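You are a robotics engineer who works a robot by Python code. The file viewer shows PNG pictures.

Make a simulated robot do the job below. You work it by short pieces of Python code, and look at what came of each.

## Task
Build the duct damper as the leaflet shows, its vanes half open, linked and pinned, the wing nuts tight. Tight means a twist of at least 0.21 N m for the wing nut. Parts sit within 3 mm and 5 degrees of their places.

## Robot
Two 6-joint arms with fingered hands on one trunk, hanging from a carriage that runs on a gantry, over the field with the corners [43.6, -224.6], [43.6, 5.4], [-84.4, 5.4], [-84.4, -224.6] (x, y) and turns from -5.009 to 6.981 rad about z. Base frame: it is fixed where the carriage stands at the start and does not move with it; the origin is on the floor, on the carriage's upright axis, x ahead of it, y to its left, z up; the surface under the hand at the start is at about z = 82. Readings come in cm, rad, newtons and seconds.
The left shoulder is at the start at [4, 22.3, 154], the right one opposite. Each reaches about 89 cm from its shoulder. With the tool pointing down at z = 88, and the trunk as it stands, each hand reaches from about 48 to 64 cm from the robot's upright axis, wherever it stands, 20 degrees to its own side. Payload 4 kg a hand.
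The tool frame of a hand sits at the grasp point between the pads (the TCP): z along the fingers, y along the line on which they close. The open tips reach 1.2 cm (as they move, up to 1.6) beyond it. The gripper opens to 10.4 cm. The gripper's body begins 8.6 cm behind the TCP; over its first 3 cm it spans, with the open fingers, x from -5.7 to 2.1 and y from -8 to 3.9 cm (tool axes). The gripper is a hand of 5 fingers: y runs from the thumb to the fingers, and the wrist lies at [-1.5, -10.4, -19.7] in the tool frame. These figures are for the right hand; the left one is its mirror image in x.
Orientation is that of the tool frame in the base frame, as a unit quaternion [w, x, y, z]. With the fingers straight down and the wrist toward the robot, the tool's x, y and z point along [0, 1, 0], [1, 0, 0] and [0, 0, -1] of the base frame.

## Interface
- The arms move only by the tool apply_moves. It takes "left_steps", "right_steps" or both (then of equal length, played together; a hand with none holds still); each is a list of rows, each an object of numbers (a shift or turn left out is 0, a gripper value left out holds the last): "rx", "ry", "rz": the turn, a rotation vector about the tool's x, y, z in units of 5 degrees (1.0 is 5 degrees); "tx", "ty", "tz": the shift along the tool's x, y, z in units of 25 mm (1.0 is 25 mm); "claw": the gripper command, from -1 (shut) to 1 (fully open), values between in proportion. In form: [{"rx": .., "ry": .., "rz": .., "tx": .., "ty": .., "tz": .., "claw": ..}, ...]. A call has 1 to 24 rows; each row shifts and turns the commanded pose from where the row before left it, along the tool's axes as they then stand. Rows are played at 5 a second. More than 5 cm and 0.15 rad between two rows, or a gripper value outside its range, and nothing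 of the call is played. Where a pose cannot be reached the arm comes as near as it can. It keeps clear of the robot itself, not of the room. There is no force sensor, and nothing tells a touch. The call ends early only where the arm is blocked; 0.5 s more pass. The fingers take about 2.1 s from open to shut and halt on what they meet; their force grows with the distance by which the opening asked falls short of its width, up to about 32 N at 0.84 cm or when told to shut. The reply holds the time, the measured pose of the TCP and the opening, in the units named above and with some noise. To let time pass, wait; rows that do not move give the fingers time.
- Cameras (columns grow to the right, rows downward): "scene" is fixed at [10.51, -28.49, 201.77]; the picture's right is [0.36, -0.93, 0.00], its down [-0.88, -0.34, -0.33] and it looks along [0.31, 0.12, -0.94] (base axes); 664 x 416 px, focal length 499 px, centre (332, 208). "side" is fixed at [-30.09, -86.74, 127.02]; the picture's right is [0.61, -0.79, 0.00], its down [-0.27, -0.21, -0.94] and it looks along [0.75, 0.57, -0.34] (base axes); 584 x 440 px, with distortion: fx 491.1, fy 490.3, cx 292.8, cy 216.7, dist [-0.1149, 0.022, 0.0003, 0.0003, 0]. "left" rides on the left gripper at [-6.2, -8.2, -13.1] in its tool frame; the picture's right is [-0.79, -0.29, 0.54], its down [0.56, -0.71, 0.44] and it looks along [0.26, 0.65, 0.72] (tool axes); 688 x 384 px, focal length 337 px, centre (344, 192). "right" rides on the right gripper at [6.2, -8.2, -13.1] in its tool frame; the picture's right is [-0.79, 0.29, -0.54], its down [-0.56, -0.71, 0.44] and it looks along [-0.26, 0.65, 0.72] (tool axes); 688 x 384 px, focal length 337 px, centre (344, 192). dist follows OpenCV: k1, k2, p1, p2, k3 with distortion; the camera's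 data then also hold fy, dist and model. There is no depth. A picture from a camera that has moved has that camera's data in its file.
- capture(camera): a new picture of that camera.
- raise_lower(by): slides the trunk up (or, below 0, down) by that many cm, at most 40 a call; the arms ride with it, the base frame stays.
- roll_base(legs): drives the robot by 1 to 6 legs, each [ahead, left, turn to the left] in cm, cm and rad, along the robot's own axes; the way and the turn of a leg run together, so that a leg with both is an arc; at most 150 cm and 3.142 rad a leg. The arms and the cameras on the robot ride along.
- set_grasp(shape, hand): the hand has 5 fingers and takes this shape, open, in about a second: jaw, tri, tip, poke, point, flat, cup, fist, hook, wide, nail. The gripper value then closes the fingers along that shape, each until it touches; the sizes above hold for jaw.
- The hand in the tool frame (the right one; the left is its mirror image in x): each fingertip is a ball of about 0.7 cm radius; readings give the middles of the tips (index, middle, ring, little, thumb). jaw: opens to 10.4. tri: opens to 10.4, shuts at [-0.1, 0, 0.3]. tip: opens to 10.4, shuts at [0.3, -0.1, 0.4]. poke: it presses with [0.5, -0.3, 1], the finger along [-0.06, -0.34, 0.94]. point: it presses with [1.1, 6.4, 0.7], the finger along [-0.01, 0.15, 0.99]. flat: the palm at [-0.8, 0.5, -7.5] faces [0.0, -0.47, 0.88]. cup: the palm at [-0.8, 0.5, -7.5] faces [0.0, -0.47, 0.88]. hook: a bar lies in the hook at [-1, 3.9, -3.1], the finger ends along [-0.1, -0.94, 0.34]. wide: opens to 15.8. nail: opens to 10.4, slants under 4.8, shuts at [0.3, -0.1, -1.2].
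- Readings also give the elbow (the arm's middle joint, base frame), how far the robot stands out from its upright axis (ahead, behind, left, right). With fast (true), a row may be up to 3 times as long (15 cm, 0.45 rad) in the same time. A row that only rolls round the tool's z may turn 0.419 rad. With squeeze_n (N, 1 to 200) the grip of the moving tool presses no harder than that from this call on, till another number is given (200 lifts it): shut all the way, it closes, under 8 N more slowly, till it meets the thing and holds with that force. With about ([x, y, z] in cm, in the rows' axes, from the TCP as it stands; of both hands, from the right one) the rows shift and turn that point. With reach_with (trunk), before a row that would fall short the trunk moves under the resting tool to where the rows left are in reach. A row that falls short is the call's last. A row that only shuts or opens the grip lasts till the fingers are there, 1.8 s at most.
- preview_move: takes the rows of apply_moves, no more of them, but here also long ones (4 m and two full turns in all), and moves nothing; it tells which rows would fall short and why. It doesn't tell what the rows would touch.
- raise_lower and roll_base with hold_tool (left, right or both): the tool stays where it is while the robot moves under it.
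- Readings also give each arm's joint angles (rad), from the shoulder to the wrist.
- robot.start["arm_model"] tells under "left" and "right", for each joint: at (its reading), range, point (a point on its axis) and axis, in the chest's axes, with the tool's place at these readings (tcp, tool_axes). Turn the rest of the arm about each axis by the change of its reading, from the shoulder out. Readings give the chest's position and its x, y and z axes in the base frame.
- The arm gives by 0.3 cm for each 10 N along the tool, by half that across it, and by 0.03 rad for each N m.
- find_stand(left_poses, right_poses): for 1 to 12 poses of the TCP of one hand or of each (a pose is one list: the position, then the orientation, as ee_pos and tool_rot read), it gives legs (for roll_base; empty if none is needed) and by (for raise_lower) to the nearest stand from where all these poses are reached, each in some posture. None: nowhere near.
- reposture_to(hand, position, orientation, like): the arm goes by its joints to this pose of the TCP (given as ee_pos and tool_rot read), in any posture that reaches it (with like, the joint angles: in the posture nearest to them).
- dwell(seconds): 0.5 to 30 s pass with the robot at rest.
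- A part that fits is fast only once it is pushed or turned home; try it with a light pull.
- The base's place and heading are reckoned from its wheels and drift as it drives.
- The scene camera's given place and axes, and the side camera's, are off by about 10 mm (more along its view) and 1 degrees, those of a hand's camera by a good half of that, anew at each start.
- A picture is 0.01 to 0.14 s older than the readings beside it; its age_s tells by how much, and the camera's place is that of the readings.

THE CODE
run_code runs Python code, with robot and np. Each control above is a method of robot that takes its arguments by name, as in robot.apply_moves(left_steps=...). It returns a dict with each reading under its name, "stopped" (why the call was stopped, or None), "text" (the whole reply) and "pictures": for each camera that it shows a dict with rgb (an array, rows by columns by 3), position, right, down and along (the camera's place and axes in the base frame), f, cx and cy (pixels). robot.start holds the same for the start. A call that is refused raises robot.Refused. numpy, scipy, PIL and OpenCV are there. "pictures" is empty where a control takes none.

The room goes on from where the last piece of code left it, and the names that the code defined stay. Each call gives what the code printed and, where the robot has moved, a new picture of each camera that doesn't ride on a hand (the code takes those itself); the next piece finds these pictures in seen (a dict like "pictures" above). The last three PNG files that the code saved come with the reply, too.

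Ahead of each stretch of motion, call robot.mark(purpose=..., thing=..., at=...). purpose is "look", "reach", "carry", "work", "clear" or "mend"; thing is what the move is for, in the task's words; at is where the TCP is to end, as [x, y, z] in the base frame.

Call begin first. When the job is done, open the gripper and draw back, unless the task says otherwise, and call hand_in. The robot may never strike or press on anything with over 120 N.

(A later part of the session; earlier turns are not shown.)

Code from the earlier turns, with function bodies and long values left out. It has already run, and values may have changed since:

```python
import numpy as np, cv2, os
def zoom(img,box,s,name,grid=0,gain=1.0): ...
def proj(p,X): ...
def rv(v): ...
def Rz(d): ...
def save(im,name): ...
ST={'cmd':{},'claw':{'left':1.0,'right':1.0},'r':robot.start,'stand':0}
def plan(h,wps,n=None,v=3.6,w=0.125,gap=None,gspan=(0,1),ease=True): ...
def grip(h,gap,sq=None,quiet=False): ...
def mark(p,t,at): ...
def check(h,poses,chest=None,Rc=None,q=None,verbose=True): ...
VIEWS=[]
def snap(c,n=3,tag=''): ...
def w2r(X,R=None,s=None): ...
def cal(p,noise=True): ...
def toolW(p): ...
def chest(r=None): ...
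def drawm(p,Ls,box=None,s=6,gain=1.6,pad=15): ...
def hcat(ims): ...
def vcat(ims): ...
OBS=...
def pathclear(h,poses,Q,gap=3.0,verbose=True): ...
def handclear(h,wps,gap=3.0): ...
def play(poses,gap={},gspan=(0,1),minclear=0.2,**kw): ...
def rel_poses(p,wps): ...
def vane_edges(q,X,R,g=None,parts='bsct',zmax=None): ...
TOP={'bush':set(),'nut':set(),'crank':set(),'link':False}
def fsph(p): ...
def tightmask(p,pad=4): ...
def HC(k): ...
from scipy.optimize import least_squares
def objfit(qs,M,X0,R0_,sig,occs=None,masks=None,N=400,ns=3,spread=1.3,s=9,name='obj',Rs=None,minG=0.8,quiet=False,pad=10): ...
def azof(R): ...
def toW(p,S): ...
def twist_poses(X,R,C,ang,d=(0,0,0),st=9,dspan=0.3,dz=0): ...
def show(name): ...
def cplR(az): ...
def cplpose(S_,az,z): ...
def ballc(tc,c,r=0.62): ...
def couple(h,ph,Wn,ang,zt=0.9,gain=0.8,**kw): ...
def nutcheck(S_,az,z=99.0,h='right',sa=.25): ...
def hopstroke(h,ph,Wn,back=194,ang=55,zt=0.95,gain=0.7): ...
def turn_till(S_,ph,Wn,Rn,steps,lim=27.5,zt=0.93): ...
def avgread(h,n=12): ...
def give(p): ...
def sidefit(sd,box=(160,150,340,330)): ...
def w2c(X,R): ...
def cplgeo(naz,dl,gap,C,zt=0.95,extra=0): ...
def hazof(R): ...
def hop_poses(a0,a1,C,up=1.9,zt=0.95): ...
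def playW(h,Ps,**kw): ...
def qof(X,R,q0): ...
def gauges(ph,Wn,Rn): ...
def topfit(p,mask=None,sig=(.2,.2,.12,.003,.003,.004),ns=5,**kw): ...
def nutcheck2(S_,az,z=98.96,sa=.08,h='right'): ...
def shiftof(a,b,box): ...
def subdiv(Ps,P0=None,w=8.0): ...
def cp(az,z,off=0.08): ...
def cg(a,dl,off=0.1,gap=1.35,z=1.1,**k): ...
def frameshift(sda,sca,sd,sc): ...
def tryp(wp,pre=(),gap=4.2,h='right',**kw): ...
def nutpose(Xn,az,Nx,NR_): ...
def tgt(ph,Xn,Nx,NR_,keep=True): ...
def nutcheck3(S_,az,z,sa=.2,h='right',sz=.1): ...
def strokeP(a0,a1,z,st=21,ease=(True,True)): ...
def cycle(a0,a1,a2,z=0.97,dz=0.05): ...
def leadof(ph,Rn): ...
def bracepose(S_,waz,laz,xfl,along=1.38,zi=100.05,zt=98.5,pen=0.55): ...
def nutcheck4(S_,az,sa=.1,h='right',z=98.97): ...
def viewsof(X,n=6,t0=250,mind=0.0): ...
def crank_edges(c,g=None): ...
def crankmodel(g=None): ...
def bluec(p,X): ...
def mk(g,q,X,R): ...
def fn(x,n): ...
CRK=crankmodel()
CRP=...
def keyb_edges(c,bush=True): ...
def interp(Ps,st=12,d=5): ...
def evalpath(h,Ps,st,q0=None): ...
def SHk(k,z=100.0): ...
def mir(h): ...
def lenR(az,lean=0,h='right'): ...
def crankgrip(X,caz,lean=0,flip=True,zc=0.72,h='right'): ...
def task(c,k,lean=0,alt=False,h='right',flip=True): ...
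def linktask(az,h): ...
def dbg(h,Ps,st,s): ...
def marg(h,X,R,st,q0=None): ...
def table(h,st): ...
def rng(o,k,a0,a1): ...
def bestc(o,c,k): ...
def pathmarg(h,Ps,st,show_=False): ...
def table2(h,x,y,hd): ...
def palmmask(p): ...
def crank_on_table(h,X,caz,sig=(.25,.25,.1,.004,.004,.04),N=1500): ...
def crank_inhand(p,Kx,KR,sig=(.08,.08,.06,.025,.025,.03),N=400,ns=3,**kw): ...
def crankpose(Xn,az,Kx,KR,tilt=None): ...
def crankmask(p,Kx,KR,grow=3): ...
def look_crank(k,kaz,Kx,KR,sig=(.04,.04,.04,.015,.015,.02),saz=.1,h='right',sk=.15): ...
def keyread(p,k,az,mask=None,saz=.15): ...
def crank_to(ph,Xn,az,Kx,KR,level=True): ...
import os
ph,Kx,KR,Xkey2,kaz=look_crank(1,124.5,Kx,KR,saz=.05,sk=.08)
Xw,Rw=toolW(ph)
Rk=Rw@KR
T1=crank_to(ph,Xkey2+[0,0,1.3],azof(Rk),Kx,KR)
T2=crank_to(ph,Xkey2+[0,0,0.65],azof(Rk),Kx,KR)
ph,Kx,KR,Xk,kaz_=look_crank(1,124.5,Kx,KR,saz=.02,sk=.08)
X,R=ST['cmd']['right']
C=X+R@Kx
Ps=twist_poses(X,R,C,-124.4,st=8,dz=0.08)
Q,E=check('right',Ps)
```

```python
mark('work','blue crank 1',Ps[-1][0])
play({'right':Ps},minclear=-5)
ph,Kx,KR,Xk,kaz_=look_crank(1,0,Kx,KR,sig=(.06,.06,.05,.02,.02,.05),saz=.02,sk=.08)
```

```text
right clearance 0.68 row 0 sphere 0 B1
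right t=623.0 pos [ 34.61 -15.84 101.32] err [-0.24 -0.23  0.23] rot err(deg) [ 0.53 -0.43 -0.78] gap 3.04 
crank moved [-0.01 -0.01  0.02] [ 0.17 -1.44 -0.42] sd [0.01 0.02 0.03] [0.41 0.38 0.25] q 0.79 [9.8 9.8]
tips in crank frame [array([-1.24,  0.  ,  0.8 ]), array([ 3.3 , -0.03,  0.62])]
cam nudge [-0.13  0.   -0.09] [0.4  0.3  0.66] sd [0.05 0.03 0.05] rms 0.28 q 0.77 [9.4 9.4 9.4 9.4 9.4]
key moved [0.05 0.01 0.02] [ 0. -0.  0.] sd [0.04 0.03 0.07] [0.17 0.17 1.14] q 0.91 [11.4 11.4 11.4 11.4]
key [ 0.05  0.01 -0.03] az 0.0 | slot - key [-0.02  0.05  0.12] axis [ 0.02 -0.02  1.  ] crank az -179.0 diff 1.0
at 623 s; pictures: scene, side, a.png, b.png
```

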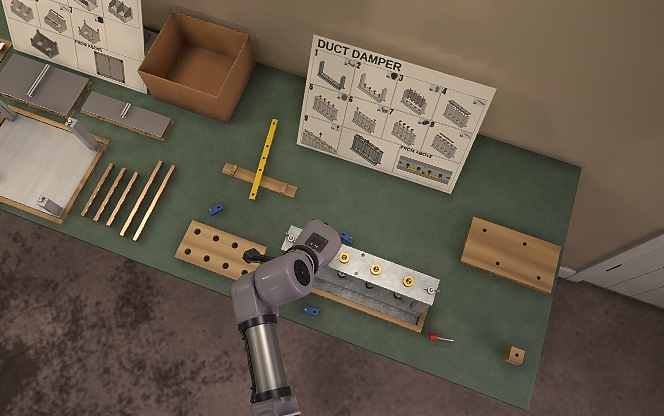

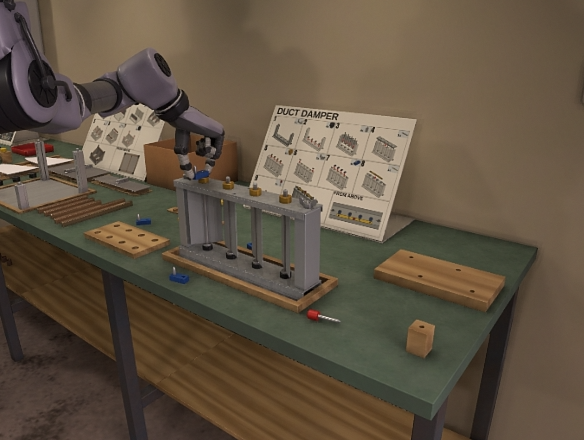

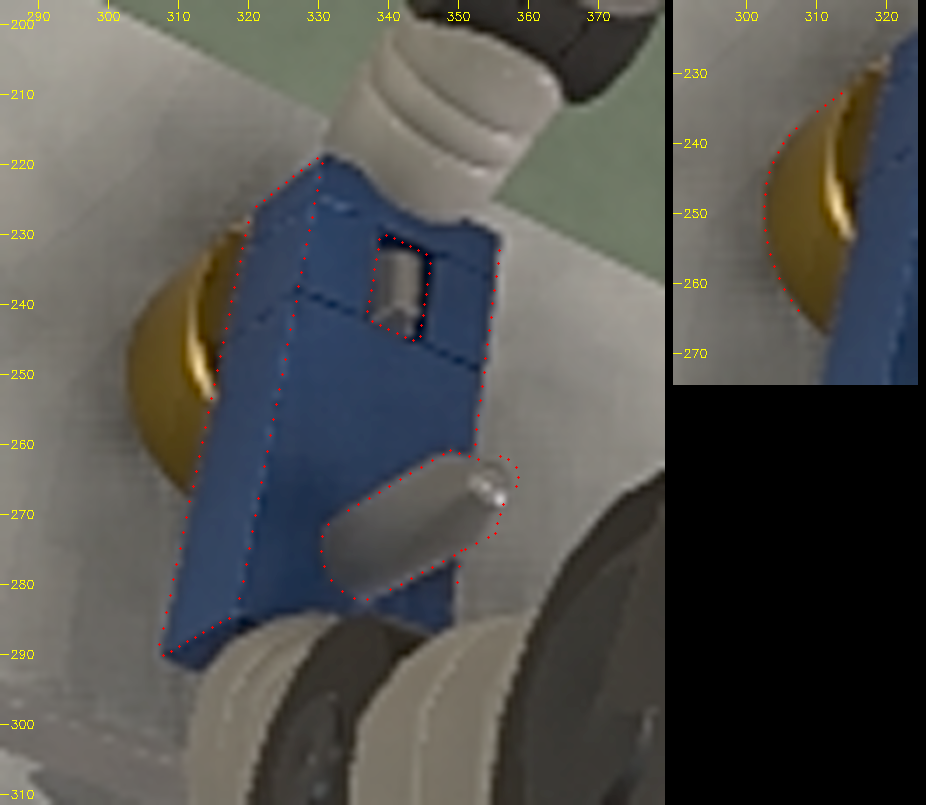

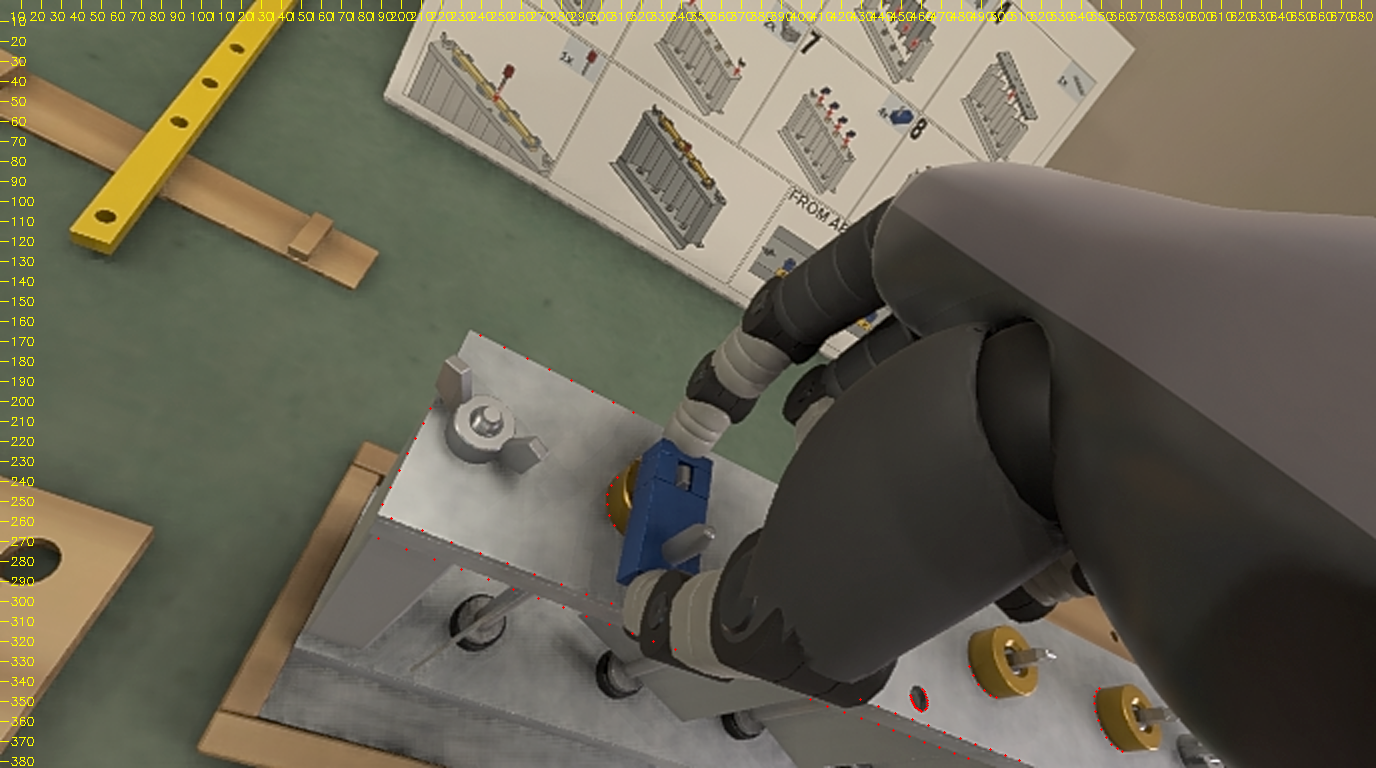

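```python
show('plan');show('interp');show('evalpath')
print(TOP.keys()); print(np.array(TOP['occ']))
def addcrank(k):
    x,y=HC(k)[:2]
    OBS['K%d'%k]=(x-2.85,x+0.85,y-0.85,y+0.85,100,101.2);OBS['P%d'%k]=(x-2.45,x-1.75,y-0.35,y+0.35,101,102.85)
X3,caz3=CRP[3];G=crankgrip(X3,caz3,10,True,zc=0.85);print(G[0],handclear('right',[(G[0]+[0,0,4],G[1]),G],4.8))
```

```text
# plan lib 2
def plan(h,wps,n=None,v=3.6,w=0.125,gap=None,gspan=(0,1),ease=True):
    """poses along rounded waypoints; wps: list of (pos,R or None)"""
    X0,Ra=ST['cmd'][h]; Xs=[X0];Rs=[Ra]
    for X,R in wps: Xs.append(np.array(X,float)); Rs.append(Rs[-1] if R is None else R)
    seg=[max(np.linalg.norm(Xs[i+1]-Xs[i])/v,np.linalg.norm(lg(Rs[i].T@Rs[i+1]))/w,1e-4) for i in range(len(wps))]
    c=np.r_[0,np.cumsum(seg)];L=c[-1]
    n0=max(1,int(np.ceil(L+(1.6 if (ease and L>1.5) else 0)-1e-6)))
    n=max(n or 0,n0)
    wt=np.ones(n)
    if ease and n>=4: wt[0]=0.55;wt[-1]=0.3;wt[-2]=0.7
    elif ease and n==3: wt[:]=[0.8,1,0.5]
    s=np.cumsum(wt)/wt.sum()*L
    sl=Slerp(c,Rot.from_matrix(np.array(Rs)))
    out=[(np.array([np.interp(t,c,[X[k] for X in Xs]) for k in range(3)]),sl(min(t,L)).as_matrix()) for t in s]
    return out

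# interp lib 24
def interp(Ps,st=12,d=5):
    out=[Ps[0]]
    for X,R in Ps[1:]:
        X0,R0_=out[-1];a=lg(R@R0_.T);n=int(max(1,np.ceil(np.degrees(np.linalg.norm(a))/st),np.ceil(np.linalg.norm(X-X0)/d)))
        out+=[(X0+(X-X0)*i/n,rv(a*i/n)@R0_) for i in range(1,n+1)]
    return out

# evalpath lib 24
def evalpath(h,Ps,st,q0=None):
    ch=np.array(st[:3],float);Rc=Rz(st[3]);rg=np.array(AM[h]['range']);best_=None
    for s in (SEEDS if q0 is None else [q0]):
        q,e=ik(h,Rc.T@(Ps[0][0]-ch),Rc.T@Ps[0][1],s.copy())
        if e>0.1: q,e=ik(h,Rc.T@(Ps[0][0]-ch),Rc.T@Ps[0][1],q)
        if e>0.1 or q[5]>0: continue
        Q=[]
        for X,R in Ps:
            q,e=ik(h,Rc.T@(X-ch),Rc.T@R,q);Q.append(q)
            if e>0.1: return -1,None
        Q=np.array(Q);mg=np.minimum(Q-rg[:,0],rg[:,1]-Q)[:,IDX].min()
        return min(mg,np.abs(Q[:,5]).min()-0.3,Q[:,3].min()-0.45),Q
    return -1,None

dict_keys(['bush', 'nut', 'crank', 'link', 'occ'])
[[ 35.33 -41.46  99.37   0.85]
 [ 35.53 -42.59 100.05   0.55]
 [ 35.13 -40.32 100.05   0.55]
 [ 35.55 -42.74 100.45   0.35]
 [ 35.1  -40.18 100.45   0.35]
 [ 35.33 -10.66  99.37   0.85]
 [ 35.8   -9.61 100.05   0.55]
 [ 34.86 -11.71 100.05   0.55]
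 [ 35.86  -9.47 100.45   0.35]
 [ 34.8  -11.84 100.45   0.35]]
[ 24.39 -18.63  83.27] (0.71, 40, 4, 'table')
at 623 s; pictures: none, as the robot has not moved
```

```python
print({k:TOP[k] for k in ['bush','nut','crank','link']})
os.system("grep -n 'TOP\\[' lib*.py | cut -c1-220 > /tmp/g.txt");print(open('/tmp/g.txt').read()[:1500])
```

```text
{'bush': {1, 2, 3, 4}, 'nut': {1, 2}, 'crank': set(), 'link': False}
# topmodel not found
lib19.py:10:        if k in TOP['bush']: S+=[np.r_[SH[k][:2]+0.6*np.array([np.cos(a),np.sin(a)]),z,0.6] for a in np.arange(8)*np.pi/4 for z in(99.3,99.6)]
lib19.py:14:    hs=['Tpf','Tpb']+['T%d'%k for k in SH if k not in TOP['bush']]+['Ts%d'%k for k in(1,2) if k not in TOP['nut']]
lib19.py:17:    for k in TOP['bush']:
lib19.py:123:    hs=['Tpf','Tpb']+['T%d'%k for k in SH if k not in TOP['bush']]+['Ts%d'%k for k in(1,2) if k not in TOP['nut']]
lib19.py:126:    for k in TOP['bush']:
at 623 s; pictures: none, as the robot has not moved
```

```python
def occcrank(k,az=180):
    o=[np.r_[SHk(k,100.55)+Rz(az)@[x,0,0],0.85] for x in(-0.2,0.5,1.2,1.9,2.3)]+[np.r_[SHk(k,z)+Rz(az)@[2.1,0,0],0.33] for z in(101.4,101.9,102.4)]
    TOP['occ']=list(TOP['occ'])+o
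X,R=ST['cmd']['right'];mark('clear','blue crank 1',X+[0,0,4])
grip('right',4.8,8)
play({'right':plan('right',[(X+[0,0,3.8],R)],v=2.0)},minclear=-5)
addcrank(1);occcrank(1)
def placed(k,ph=None,az=180,h='right',fit=True):
    if ph is None: ph=snap(h,4)
    if fit: save(topfit(ph,tightmask(ph,7),sig=(.25,.25,.15,.004,.004,.005),ns=8),'b.png')
    X,R,im=objfit([cal(ph)],CRK,SHk(k,100.05),Rz(az),(.08,.08,.08,.015,.015,.08),occs=[toW(ph,fsph(ph)+[0,0,0,0.05])],masks=[palmmask(ph)],name='crank',N=1000,ns=4,pad=20,s=7)
    print('crank',k,X-SHk(k,100.05),'az %.1f'%(azof(R)%360),'axis',R[:,2],'pin',X+R@[2.1,0,2.5]-SHk(k,100.05));save(im,'a.png');return ph,X,R
ph,Xc1,Rc1=placed(1)
```

```text
right t=624.6 pos [ 34.62 -15.83 101.32] err [-0.23 -0.22  0.23] rot err(deg) [ 0.6  -0.51 -0.62] gap 4.71 
tips [[0.8, 3.0, 0.3], [-1.05, -0.39, -4.77], [-2.65, -0.64, -5.45], [-4.11, -1.0, -6.25], [0.05, -3.18, 0.35]]
right t=625.8 pos [ 34.58 -15.88 105.16] err [-0.27 -0.27  0.27] rot err(deg) [ 0.6  -0.51 -0.62] gap 4.71 
cam nudge [-0.15  0.05  0.06] [0.14 0.12 0.43] sd [0.06 0.04 0.05] rms 0.28 q 0.66 [8.4 8.4 8.4 8.4 8.4]
crank moved [ 0.07 -0.01 -0.02] [-0.18  0.2   2.14] sd [0.02 0.02 0.04] [0.4  0.36 0.24] q 0.80 [9.8 9.8 9.8 9.8]
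crank 1 [ 0.06  0.03 -0.02] az 182.1 axis [0. 0. 1.] pin [-2.03 -0.04  2.49]
at 626 s; pictures: scene, side, b.png, a.png
```

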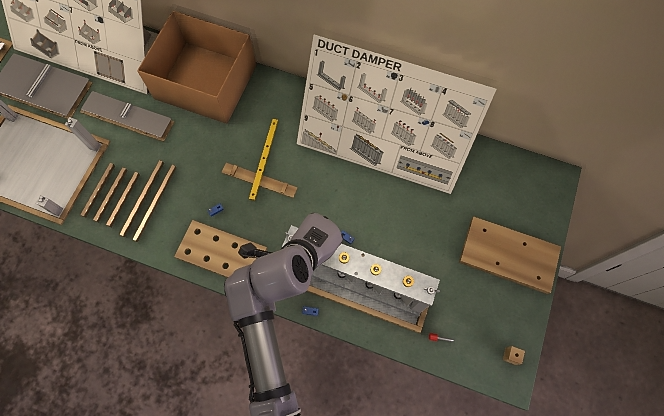

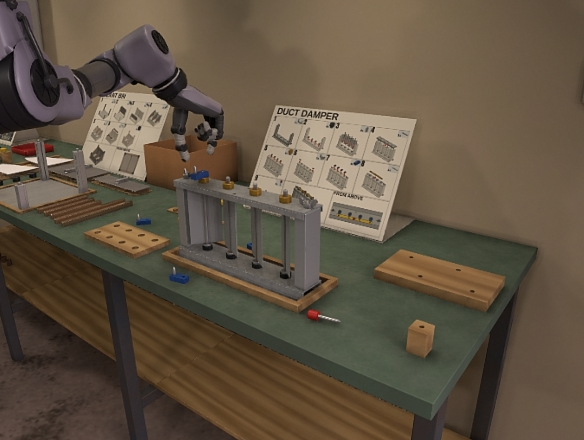

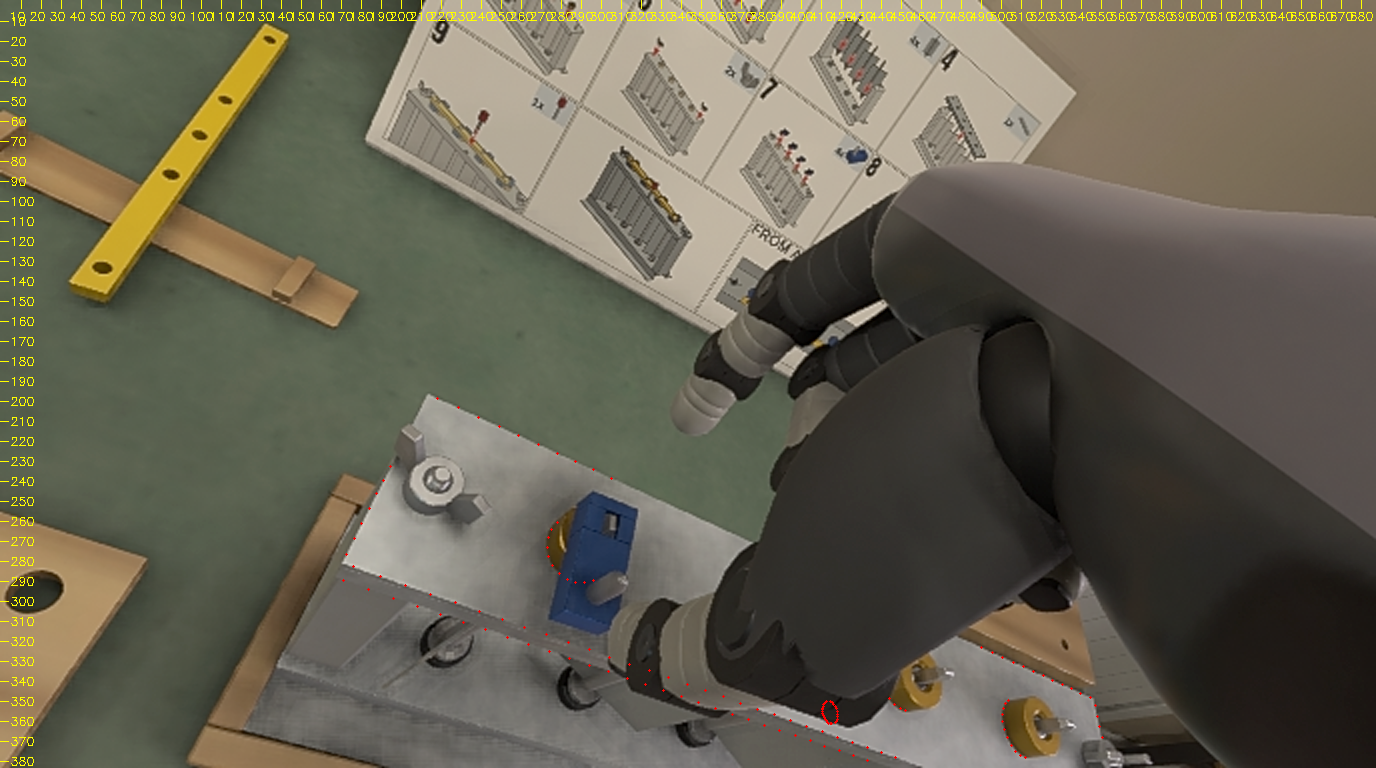

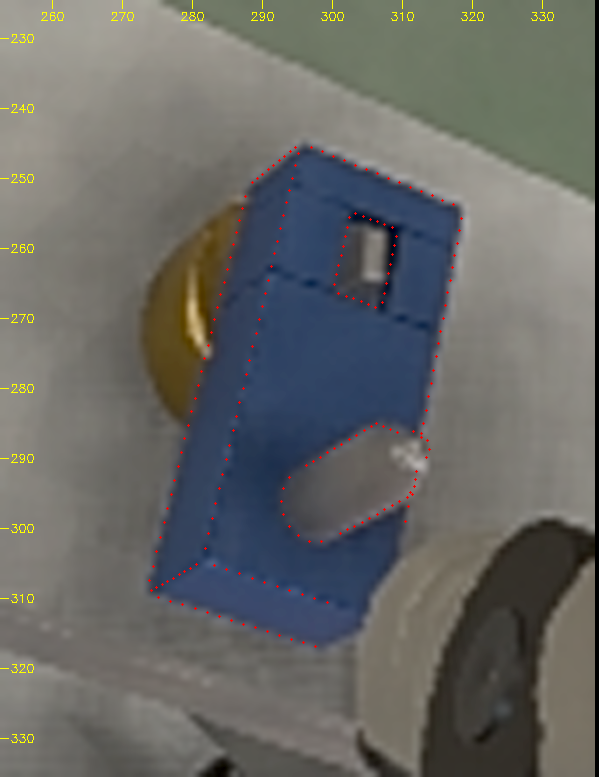

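```python
a4,im4=keyread(ph,4,97);a3,im3=keyread(ph,3,106);save(hcat([im3,im4]),'a.png')
X3,caz3=CRP[3];G=crankgrip(X3,caz3,10,True,zc=0.85)
X,R=ST['cmd']['right'];eb=np.array([-.25,-.2,.2])
Gh=w2r(G[0]+[0,0,3.3],G[1])
mid=w2r([26,-18,101],lenR(-50,7))
P,Q=tryp([mid,w2r(G[0]+[-0.3,0,9],G[1]),Gh],gap=4.8)
print(np.degrees(Q[-1]).round(0))
T=task(3,4,10,False);st=(*chest()[0],np.degrees(np.arctan2(chest()[1][1,0],chest()[1][0,0])));print(st)
m,Qe=evalpath('right',interp(T),st,Q[-1]);print(m);print(np.degrees(Qe[::3]).round(0))
```

```text
key 4 [ 0.05 -0.16 -0.1 ] az 106.1
key 3 [ 0.01 -0.08 -0.08] az 110.2
right max err 0.00 margins [1.03 0.31 0.81 2.11 0.51 0.52] min|q5| 1.20 max dq 0.15 end [ 0.09 -0.07  0.    0.91 -0.72 -1.33  2.48]
15 rows
right clearance 2.03 row 2 sphere 0 P1
[  5.  -4.   0.  52. -41. -76. 142.]
(np.float64(-24.6), np.float64(-9.23), np.float64(155.72), np.float64(33.79971374187573))
0.19719202031919436
[[  10.   -3.    0.   38.  -43.  -69.  149.]
 [  -1.   -5.    0.   77.  -41.  -91.  130.]
 [  -2.    2.    0.   94.  -35. -104.  120.]
 [  -2.   25.    0.   87.  -11. -100.  126.]
 [ -10.   26.    0.   89.  -13.  -83.  114.]
 [ -22.   34.    0.   95.   -7.  -60.   97.]
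 [ -30.   45.    0.   94.    7.  -34.   74.]]
at 626 s; pictures: a.png
```

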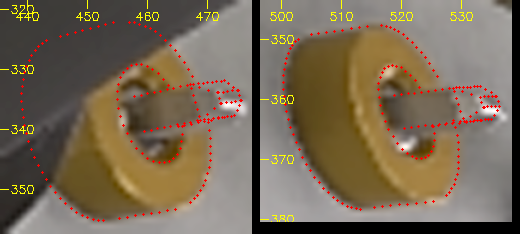

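```python
mark('reach','blue crank 2',w2r(G[0]))
play({'right':P})
ph,Xc,Rc=crank_on_table('right',np.r_[X3[:2],X3[2]],caz3);save(zoom(ph['rgb'],(0,0,688,384),2) if False else ph['rgb'],'b.png')
```

```text
right t=629.3 pos [ 24.28 -18.48  86.87] err [-0.1 -0.   0.3] rot err(deg) [ 0.52 -0.42 -0.82] gap 4.71 
crank moved [-0.09 -0.23  0.02] [-0.1   0.03  0.08] sd [0.01 0.02 0.05] [0.19 0.19 0.2 ] q 0.92 [11.5 11.5 11.5 11.5]
crank [ 24.94 -19.69  82.17] az 101.8 line in crank frame [array([-1.2 , -0.04,  4.32]), array([ 3.71, -0.1 ,  4.37])] tips [0.8 3.  0.3] [ 0.05 -3.18  0.35]
at 629 s; pictures: scene, side, a.png, b.png
```

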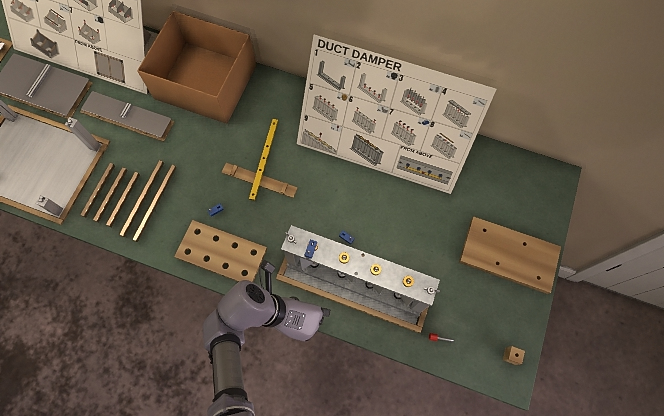

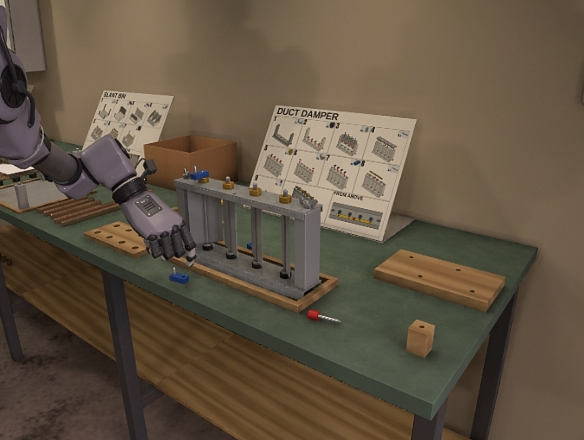

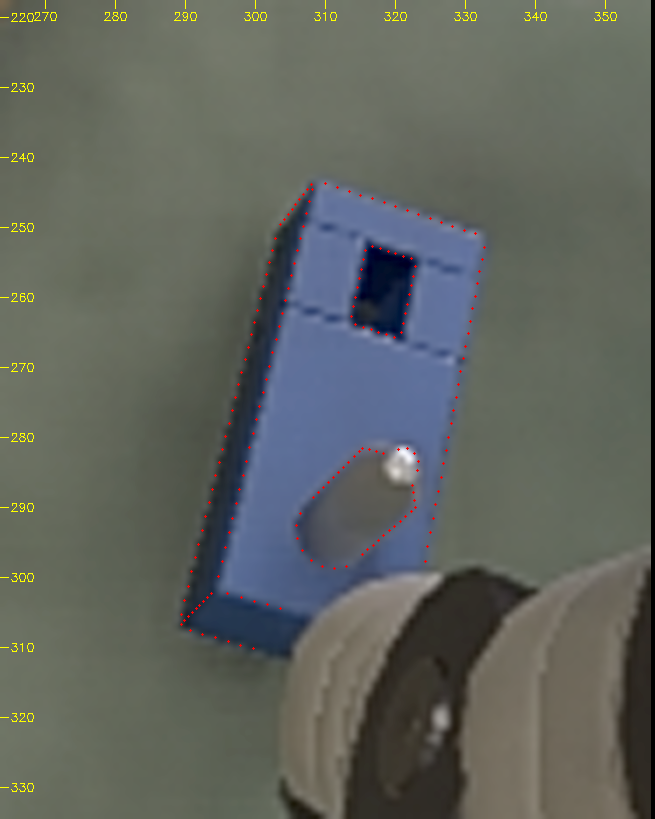

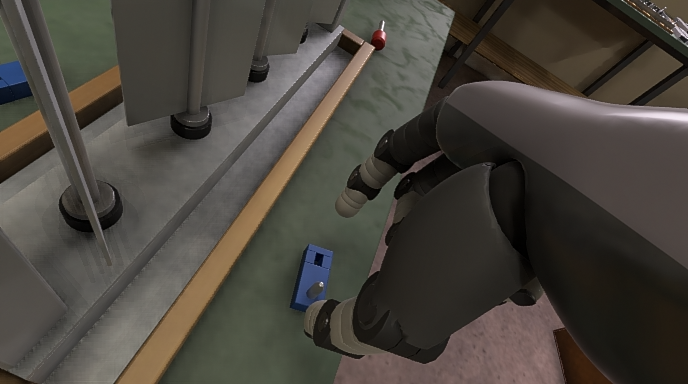

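```python
G=crankgrip(Xc,azof(Rc),10,True,zc=0.85)
Ps=rel_poses(ph,[(G[0]+[0,0,2.2],G[1]),(G[0]+[0,0,1.0],G[1]),(G[0]+[0,0,0.25],G[1]),G])
play({'right':Ps},minclear=-5)
ph,Xc,Rc=crank_on_table('right',Xc,azof(Rc),sig=(.15,.15,.1,.004,.004,.02),N=600)
```

```text
right clearance 0.56 row 3 sphere 4 table
right t=630.5 pos [ 24.39 -18.64  83.23] err [0.03 0.11 0.15] rot err(deg) [ 0.82 -0.43 -0.95] gap 4.71 
crank moved [0.14 0.06 0.02] [-0.14 -0.14 -0.05] sd [0.01 0.02 0.03] [0.18 0.18 0.16] q 0.90 [11. 11. 11. 11.]
crank [ 25.07 -19.63  82.2 ] az 101.7 line in crank frame [array([-1.34, -0.02,  0.81]), array([ 3.57, -0.03,  0.85])] tips [0.8 3.  0.3] [ 0.05 -3.18  0.35]
at 630 s; pictures: scene, side, a.png
```

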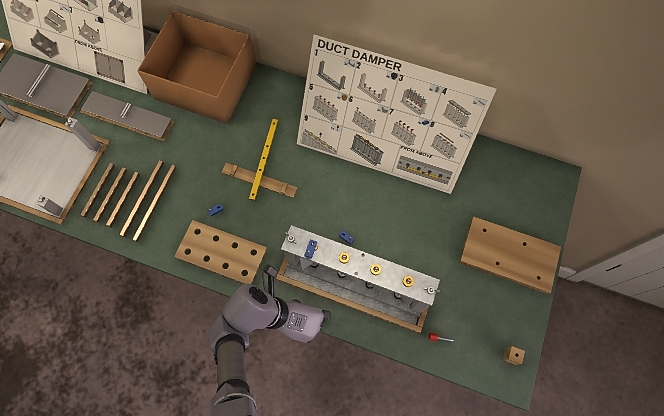

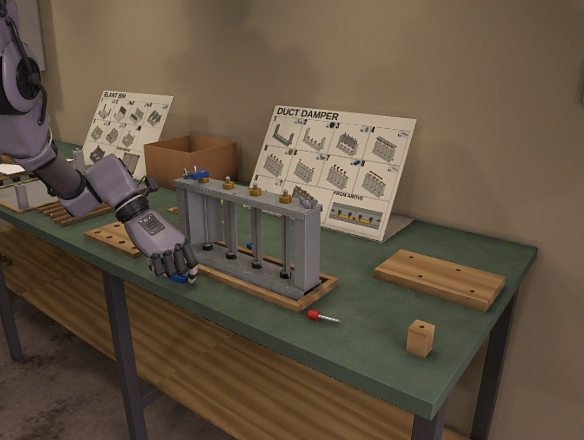

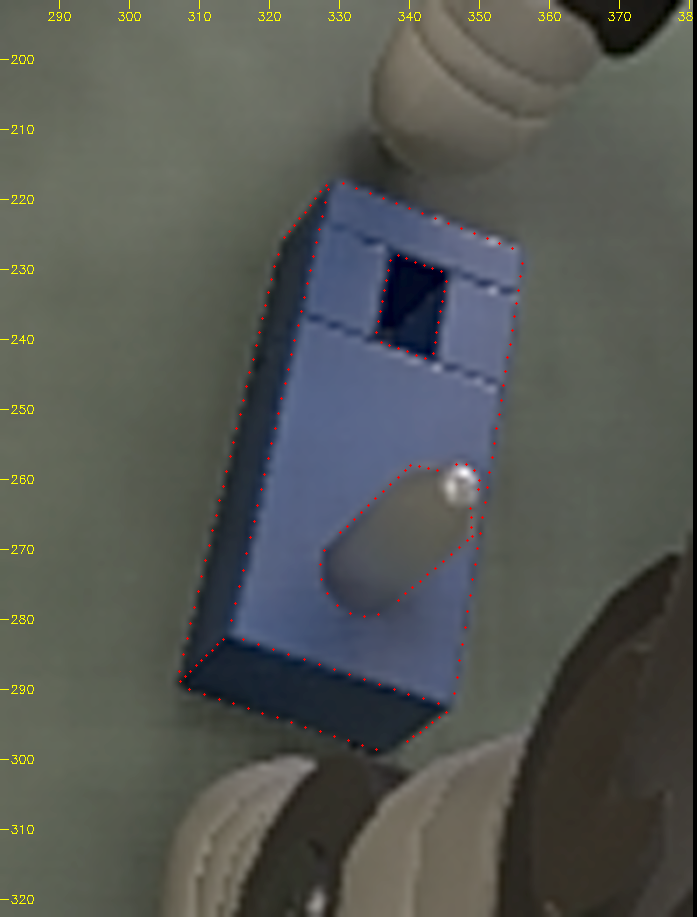

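```python
Xw,Rw=toolW(ph);Kx0,KR0=Rw.T@(Xc-Xw),Rw.T@Rc
grip('right',2.6,8)
ph=snap('right',4);Kx,KR,im=crank_inhand(ph,Kx0,KR0,sig=(.12,.15,.08,.03,.03,.04),N=800);save(im,'a.png');print(Kx,(Rw@KR)[:,2])
```

```text
right t=631.8 pos [ 24.37 -18.65  83.22] err [0.01 0.1  0.14] rot err(deg) [ 0.82 -0.31 -0.95] gap 3.11 
tips [[0.71, 2.11, 0.45], [-0.98, -0.41, -5.22], [-2.59, -0.66, -5.96], [-4.25, -0.98, -6.65], [-0.07, -2.53, 0.31]]
crank moved [-0.14 -0.02  0.05] [-0.46  0.28 -2.05] sd [0.02 0.03 0.05] [0.35 0.32 0.23] q 0.91 [11.1 11.1 11.1]
tips in crank frame [array([-1.2 , -0.05,  0.8 ]), array([ 3.51, -0.15,  0.9 ])]
[0.3  0.96 1.21] [-0.01  0.02  1.  ]
at 632 s; pictures: scene, side, a.png
```

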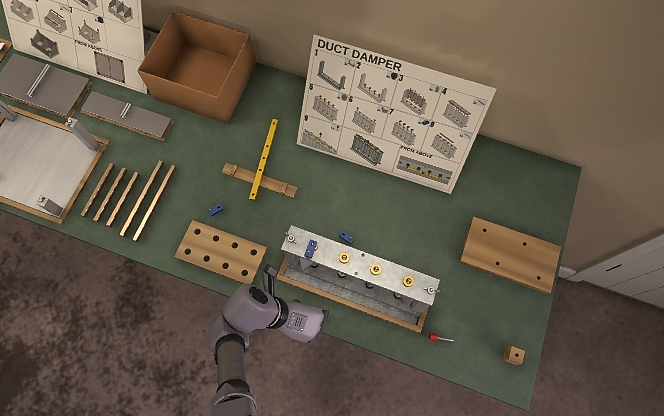

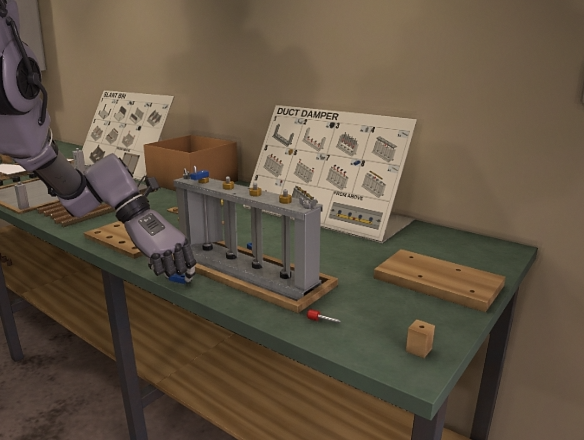

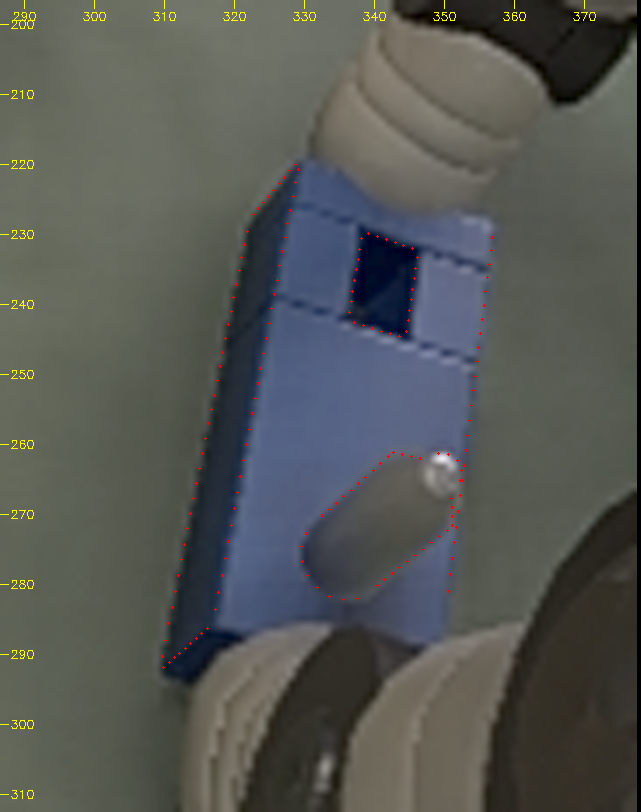

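```python
Xw,Rw=toolW(ph)
T=crankpose(SHk(4,103.0),100,Kx,KR)
wp=[w2r(Xw+[0,0,3],Rw),w2r(np.array([26.5,-27,100]),T[1]),w2r(T[0]+[-3.5,2.0,1.3],T[1]),w2r(T[0]+[0.1,0.05,-0.2],T[1])]
P,Q=tryp(wp,gap=3.1,v=3.2)
mark('carry','blue crank 2',w2r(crankpose(SHk(4,100.05),100,Kx,KR)[0]))
play({'right':P})
ph,Kx,KR,Xk,kaz=look_crank(4,100,Kx,KR,sig=(.06,.06,.06,.04,.04,.03),saz=.15)
```

```text
right max err 0.02 margins [1.05 0.34 0.74 2.13 0.18 0.47] min|q5| 1.26 max dq 0.19 end [-0.03  0.44  0.    1.53 -0.16 -1.74  2.19]
13 rows
right clearance 2.12 row 0 sphere 4 table
right t=634.9 pos [ 34.5  -35.65 104.02] err [-0.51 -0.33  0.05] rot err(deg) [ 0.46 -0.41 -0.61] gap 3.13 
crank moved [ 0.   -0.04  0.01] [0.89 0.92 0.67] sd [0.02 0.03 0.04] [0.43 0.33 0.26] q 0.85 [10.7 10.7]
tips in crank frame [array([-1.13, -0.09,  0.9 ]), array([ 3.48, -0.12,  0.87])]
cam nudge [-0.11  0.17 -0.12] [ 0.05 -0.07  0.11] sd [0.07 0.07 0.07] rms 0.22 q 0.93 [11.7 11.7 11.7 11.7 11.7]
key moved [-0.01 -0.05 -0.02] [-0.02  0.03 -5.66] sd [0.01 0.03 0.07] [0.17 0.17 2.38] q 0.84 [11.6 11.6 11.6 11.5]
key [-0.01 -0.05 -0.07] az 94.3 | slot - key [-0.34  0.1   2.82] axis [-0.02 -0.03  1.  ] crank az 99.0 diff 4.6
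at 635 s; pictures: scene, side, a.png, b.png
```

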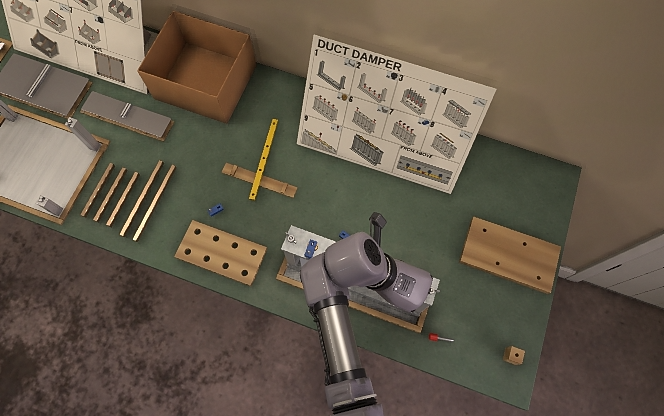

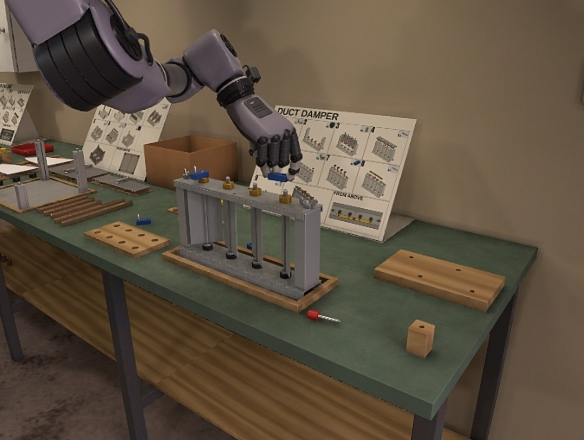

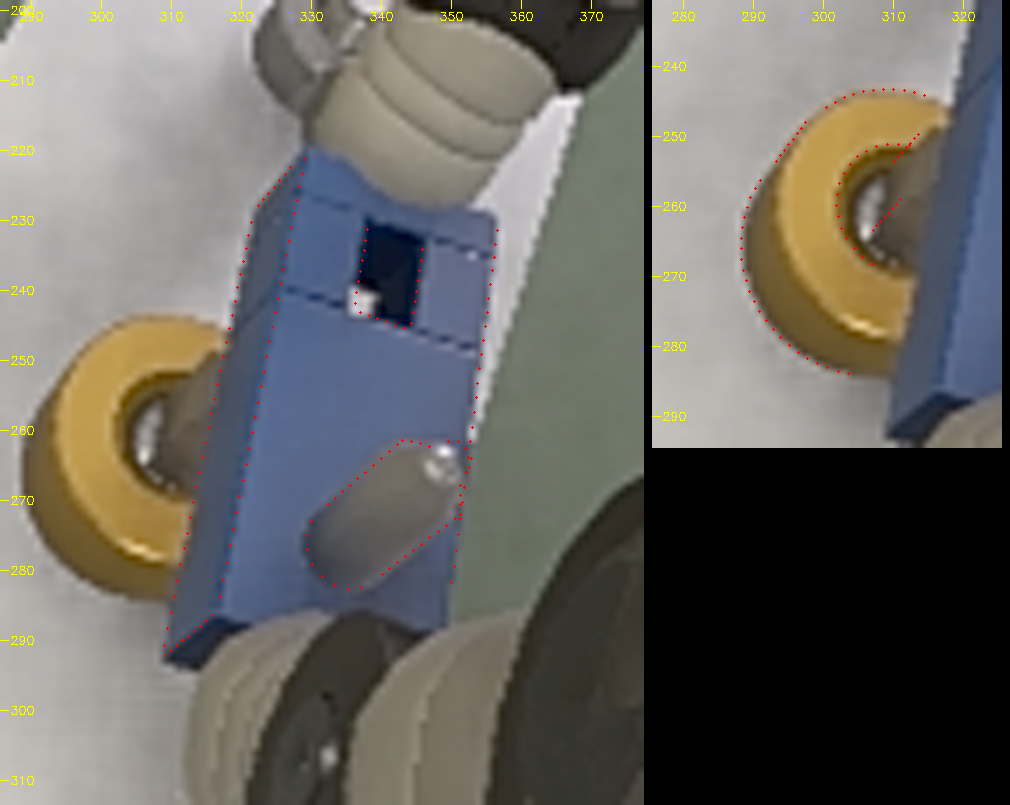

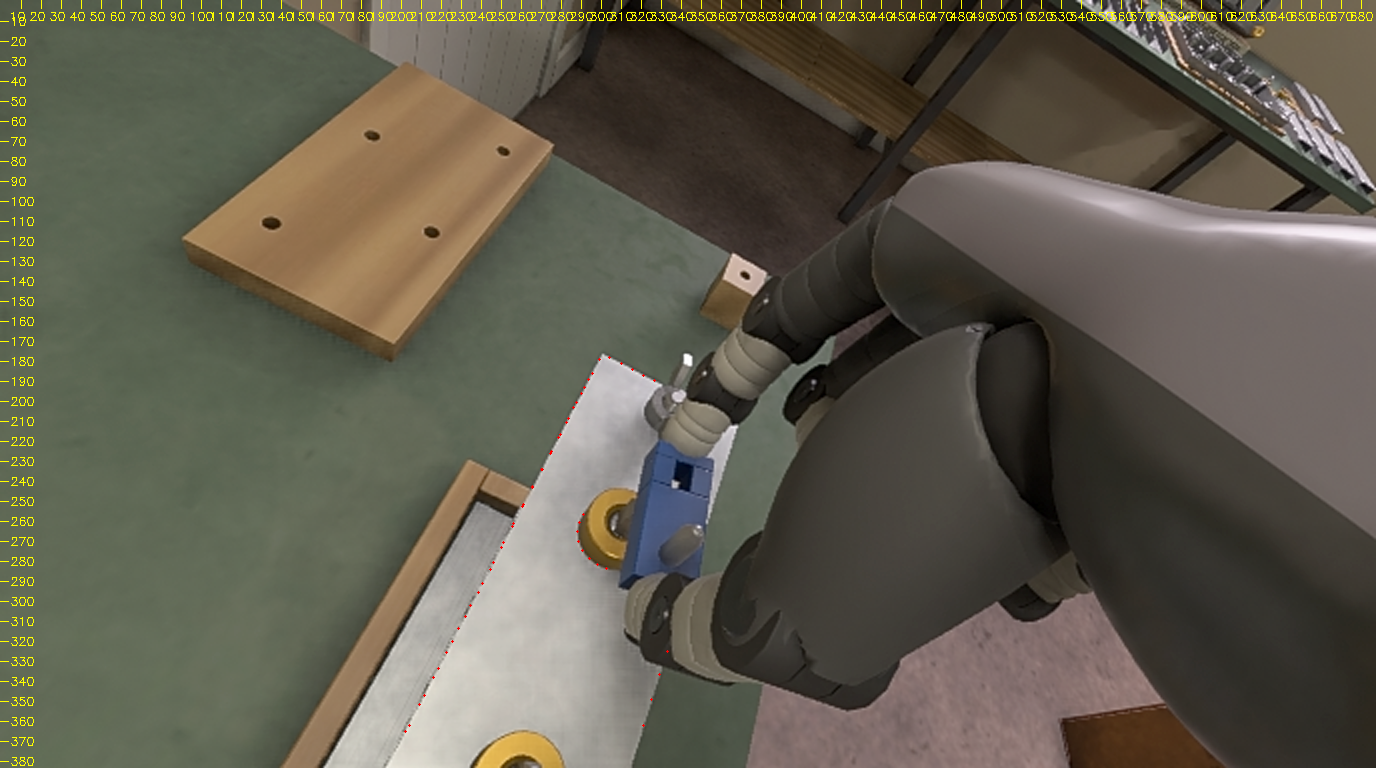

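```python
qs=[cal(VIEWS[i]) for i in(384,385)]
def bladeE(q,k,az,z0=85.5,dxy=(0,0),zmax=None): return vane_edges(q,SHk(k,z0)+[*dxy,0],Rz(az),parts='b',zmax=zmax)
ims=[]
for q in qs:
    ims.append(drawm(q,sum([bladeE(q,k,a-45) for k,a in((1,181),(2,110.2),(3,106),(4,97))],[]),(0,0,350,270),3,1.6))
save(vcat(ims),'a.png')
```

```text
at 635 s; pictures: a.png
```

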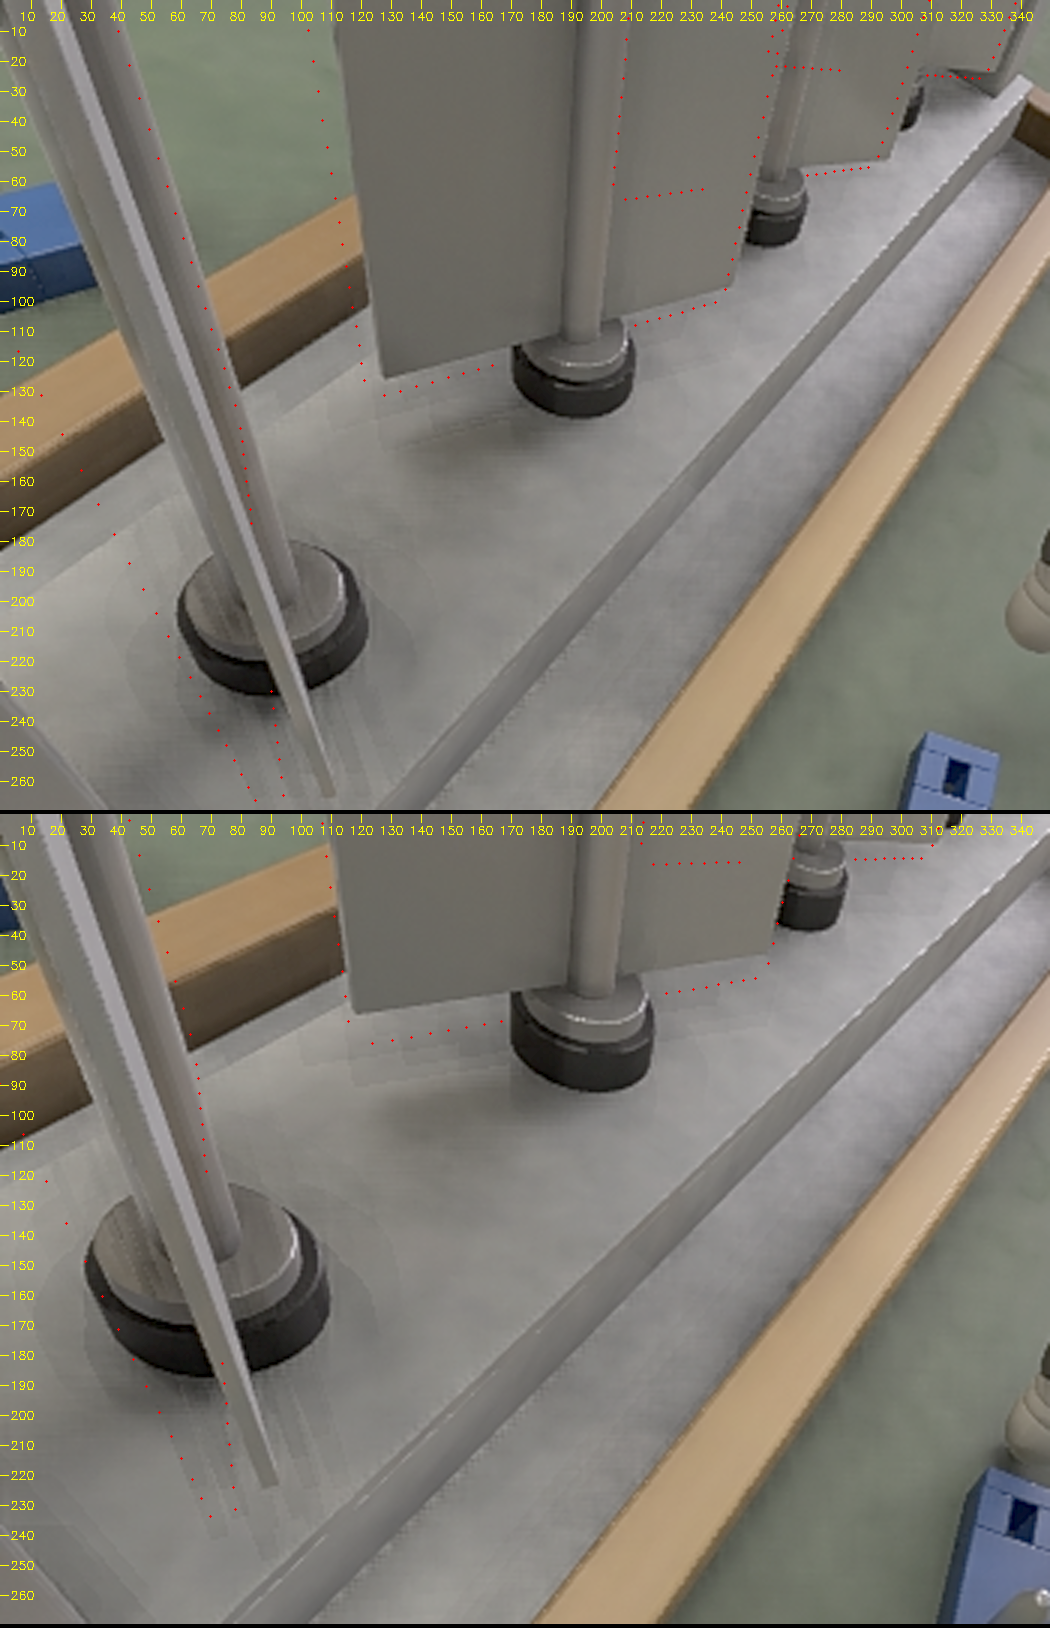

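```python
q=qs[0];c=q['position'].copy()
pts={ (1,1):(110,265),(2,-1):(127.3,125.3),(2,1):(243.5,95),(3,1):(296.7,52),(4,1):(332,23.5)}
# collar top centres
cen={1:(91,196.5),2:(191,112.5),3:(258.5,62)}
def res(x):
    nud=lambda P_:(P_-c-x[:3])@rv(x[3:6])+c;z0=x[6];r=[]
    for (k,s),uv in pts.items():
        a=x[6+k];d=Rz(a)@[3.41,0,0];d=d*(-np.sign(d[0]))*s
        r+=list((proj(q,nud(SHk(k,z0)+d))-uv)/0.7)
    for k,uv in cen.items(): r+=list((proj(q,nud(SHk(k,z0-0.11)))-uv)/1.5)
    return np.r_[r,x[:3]/0.3,x[3:6]/0.006,(z0-85.7)/0.3]
so=least_squares(res,[0,0,0,0,0,0,85.7,140,65,61,52]);x=so.x;print(x.round(3),np.sqrt(np.diag(np.linalg.inv(so.jac.T@so.jac)))[6:],so.fun.round(1))
def allE(x,q,c):
    out=[]
    for k in(1,2,3,4):
        E=vane_edges(q,SHk(k,x[6]),Rz(x[6+k]),parts='bc');out+=[(L-c-x[:3])@rv(x[3:6])+c for L in E]
    return out
save(drawm(q,allE(x,q,c),(0,0,350,280),4,1.6),'a.png')
```

```text
[ -0.05   0.19   0.     0.    -0.     0.01  85.7  143.04  65.02  58.96  51.55] [0.22 0.79 0.63 1.54 2.26] [ 0.1  0.4  0.4  0.7  1.3  0.2 -1.3  1.   0.  -0.  -0.9 -0.5  1.  -1.6 -2.  -2.9 -0.2  0.6  0.   0.3 -0.2  1.6 -0. ]
at 635 s; pictures: a.png
```

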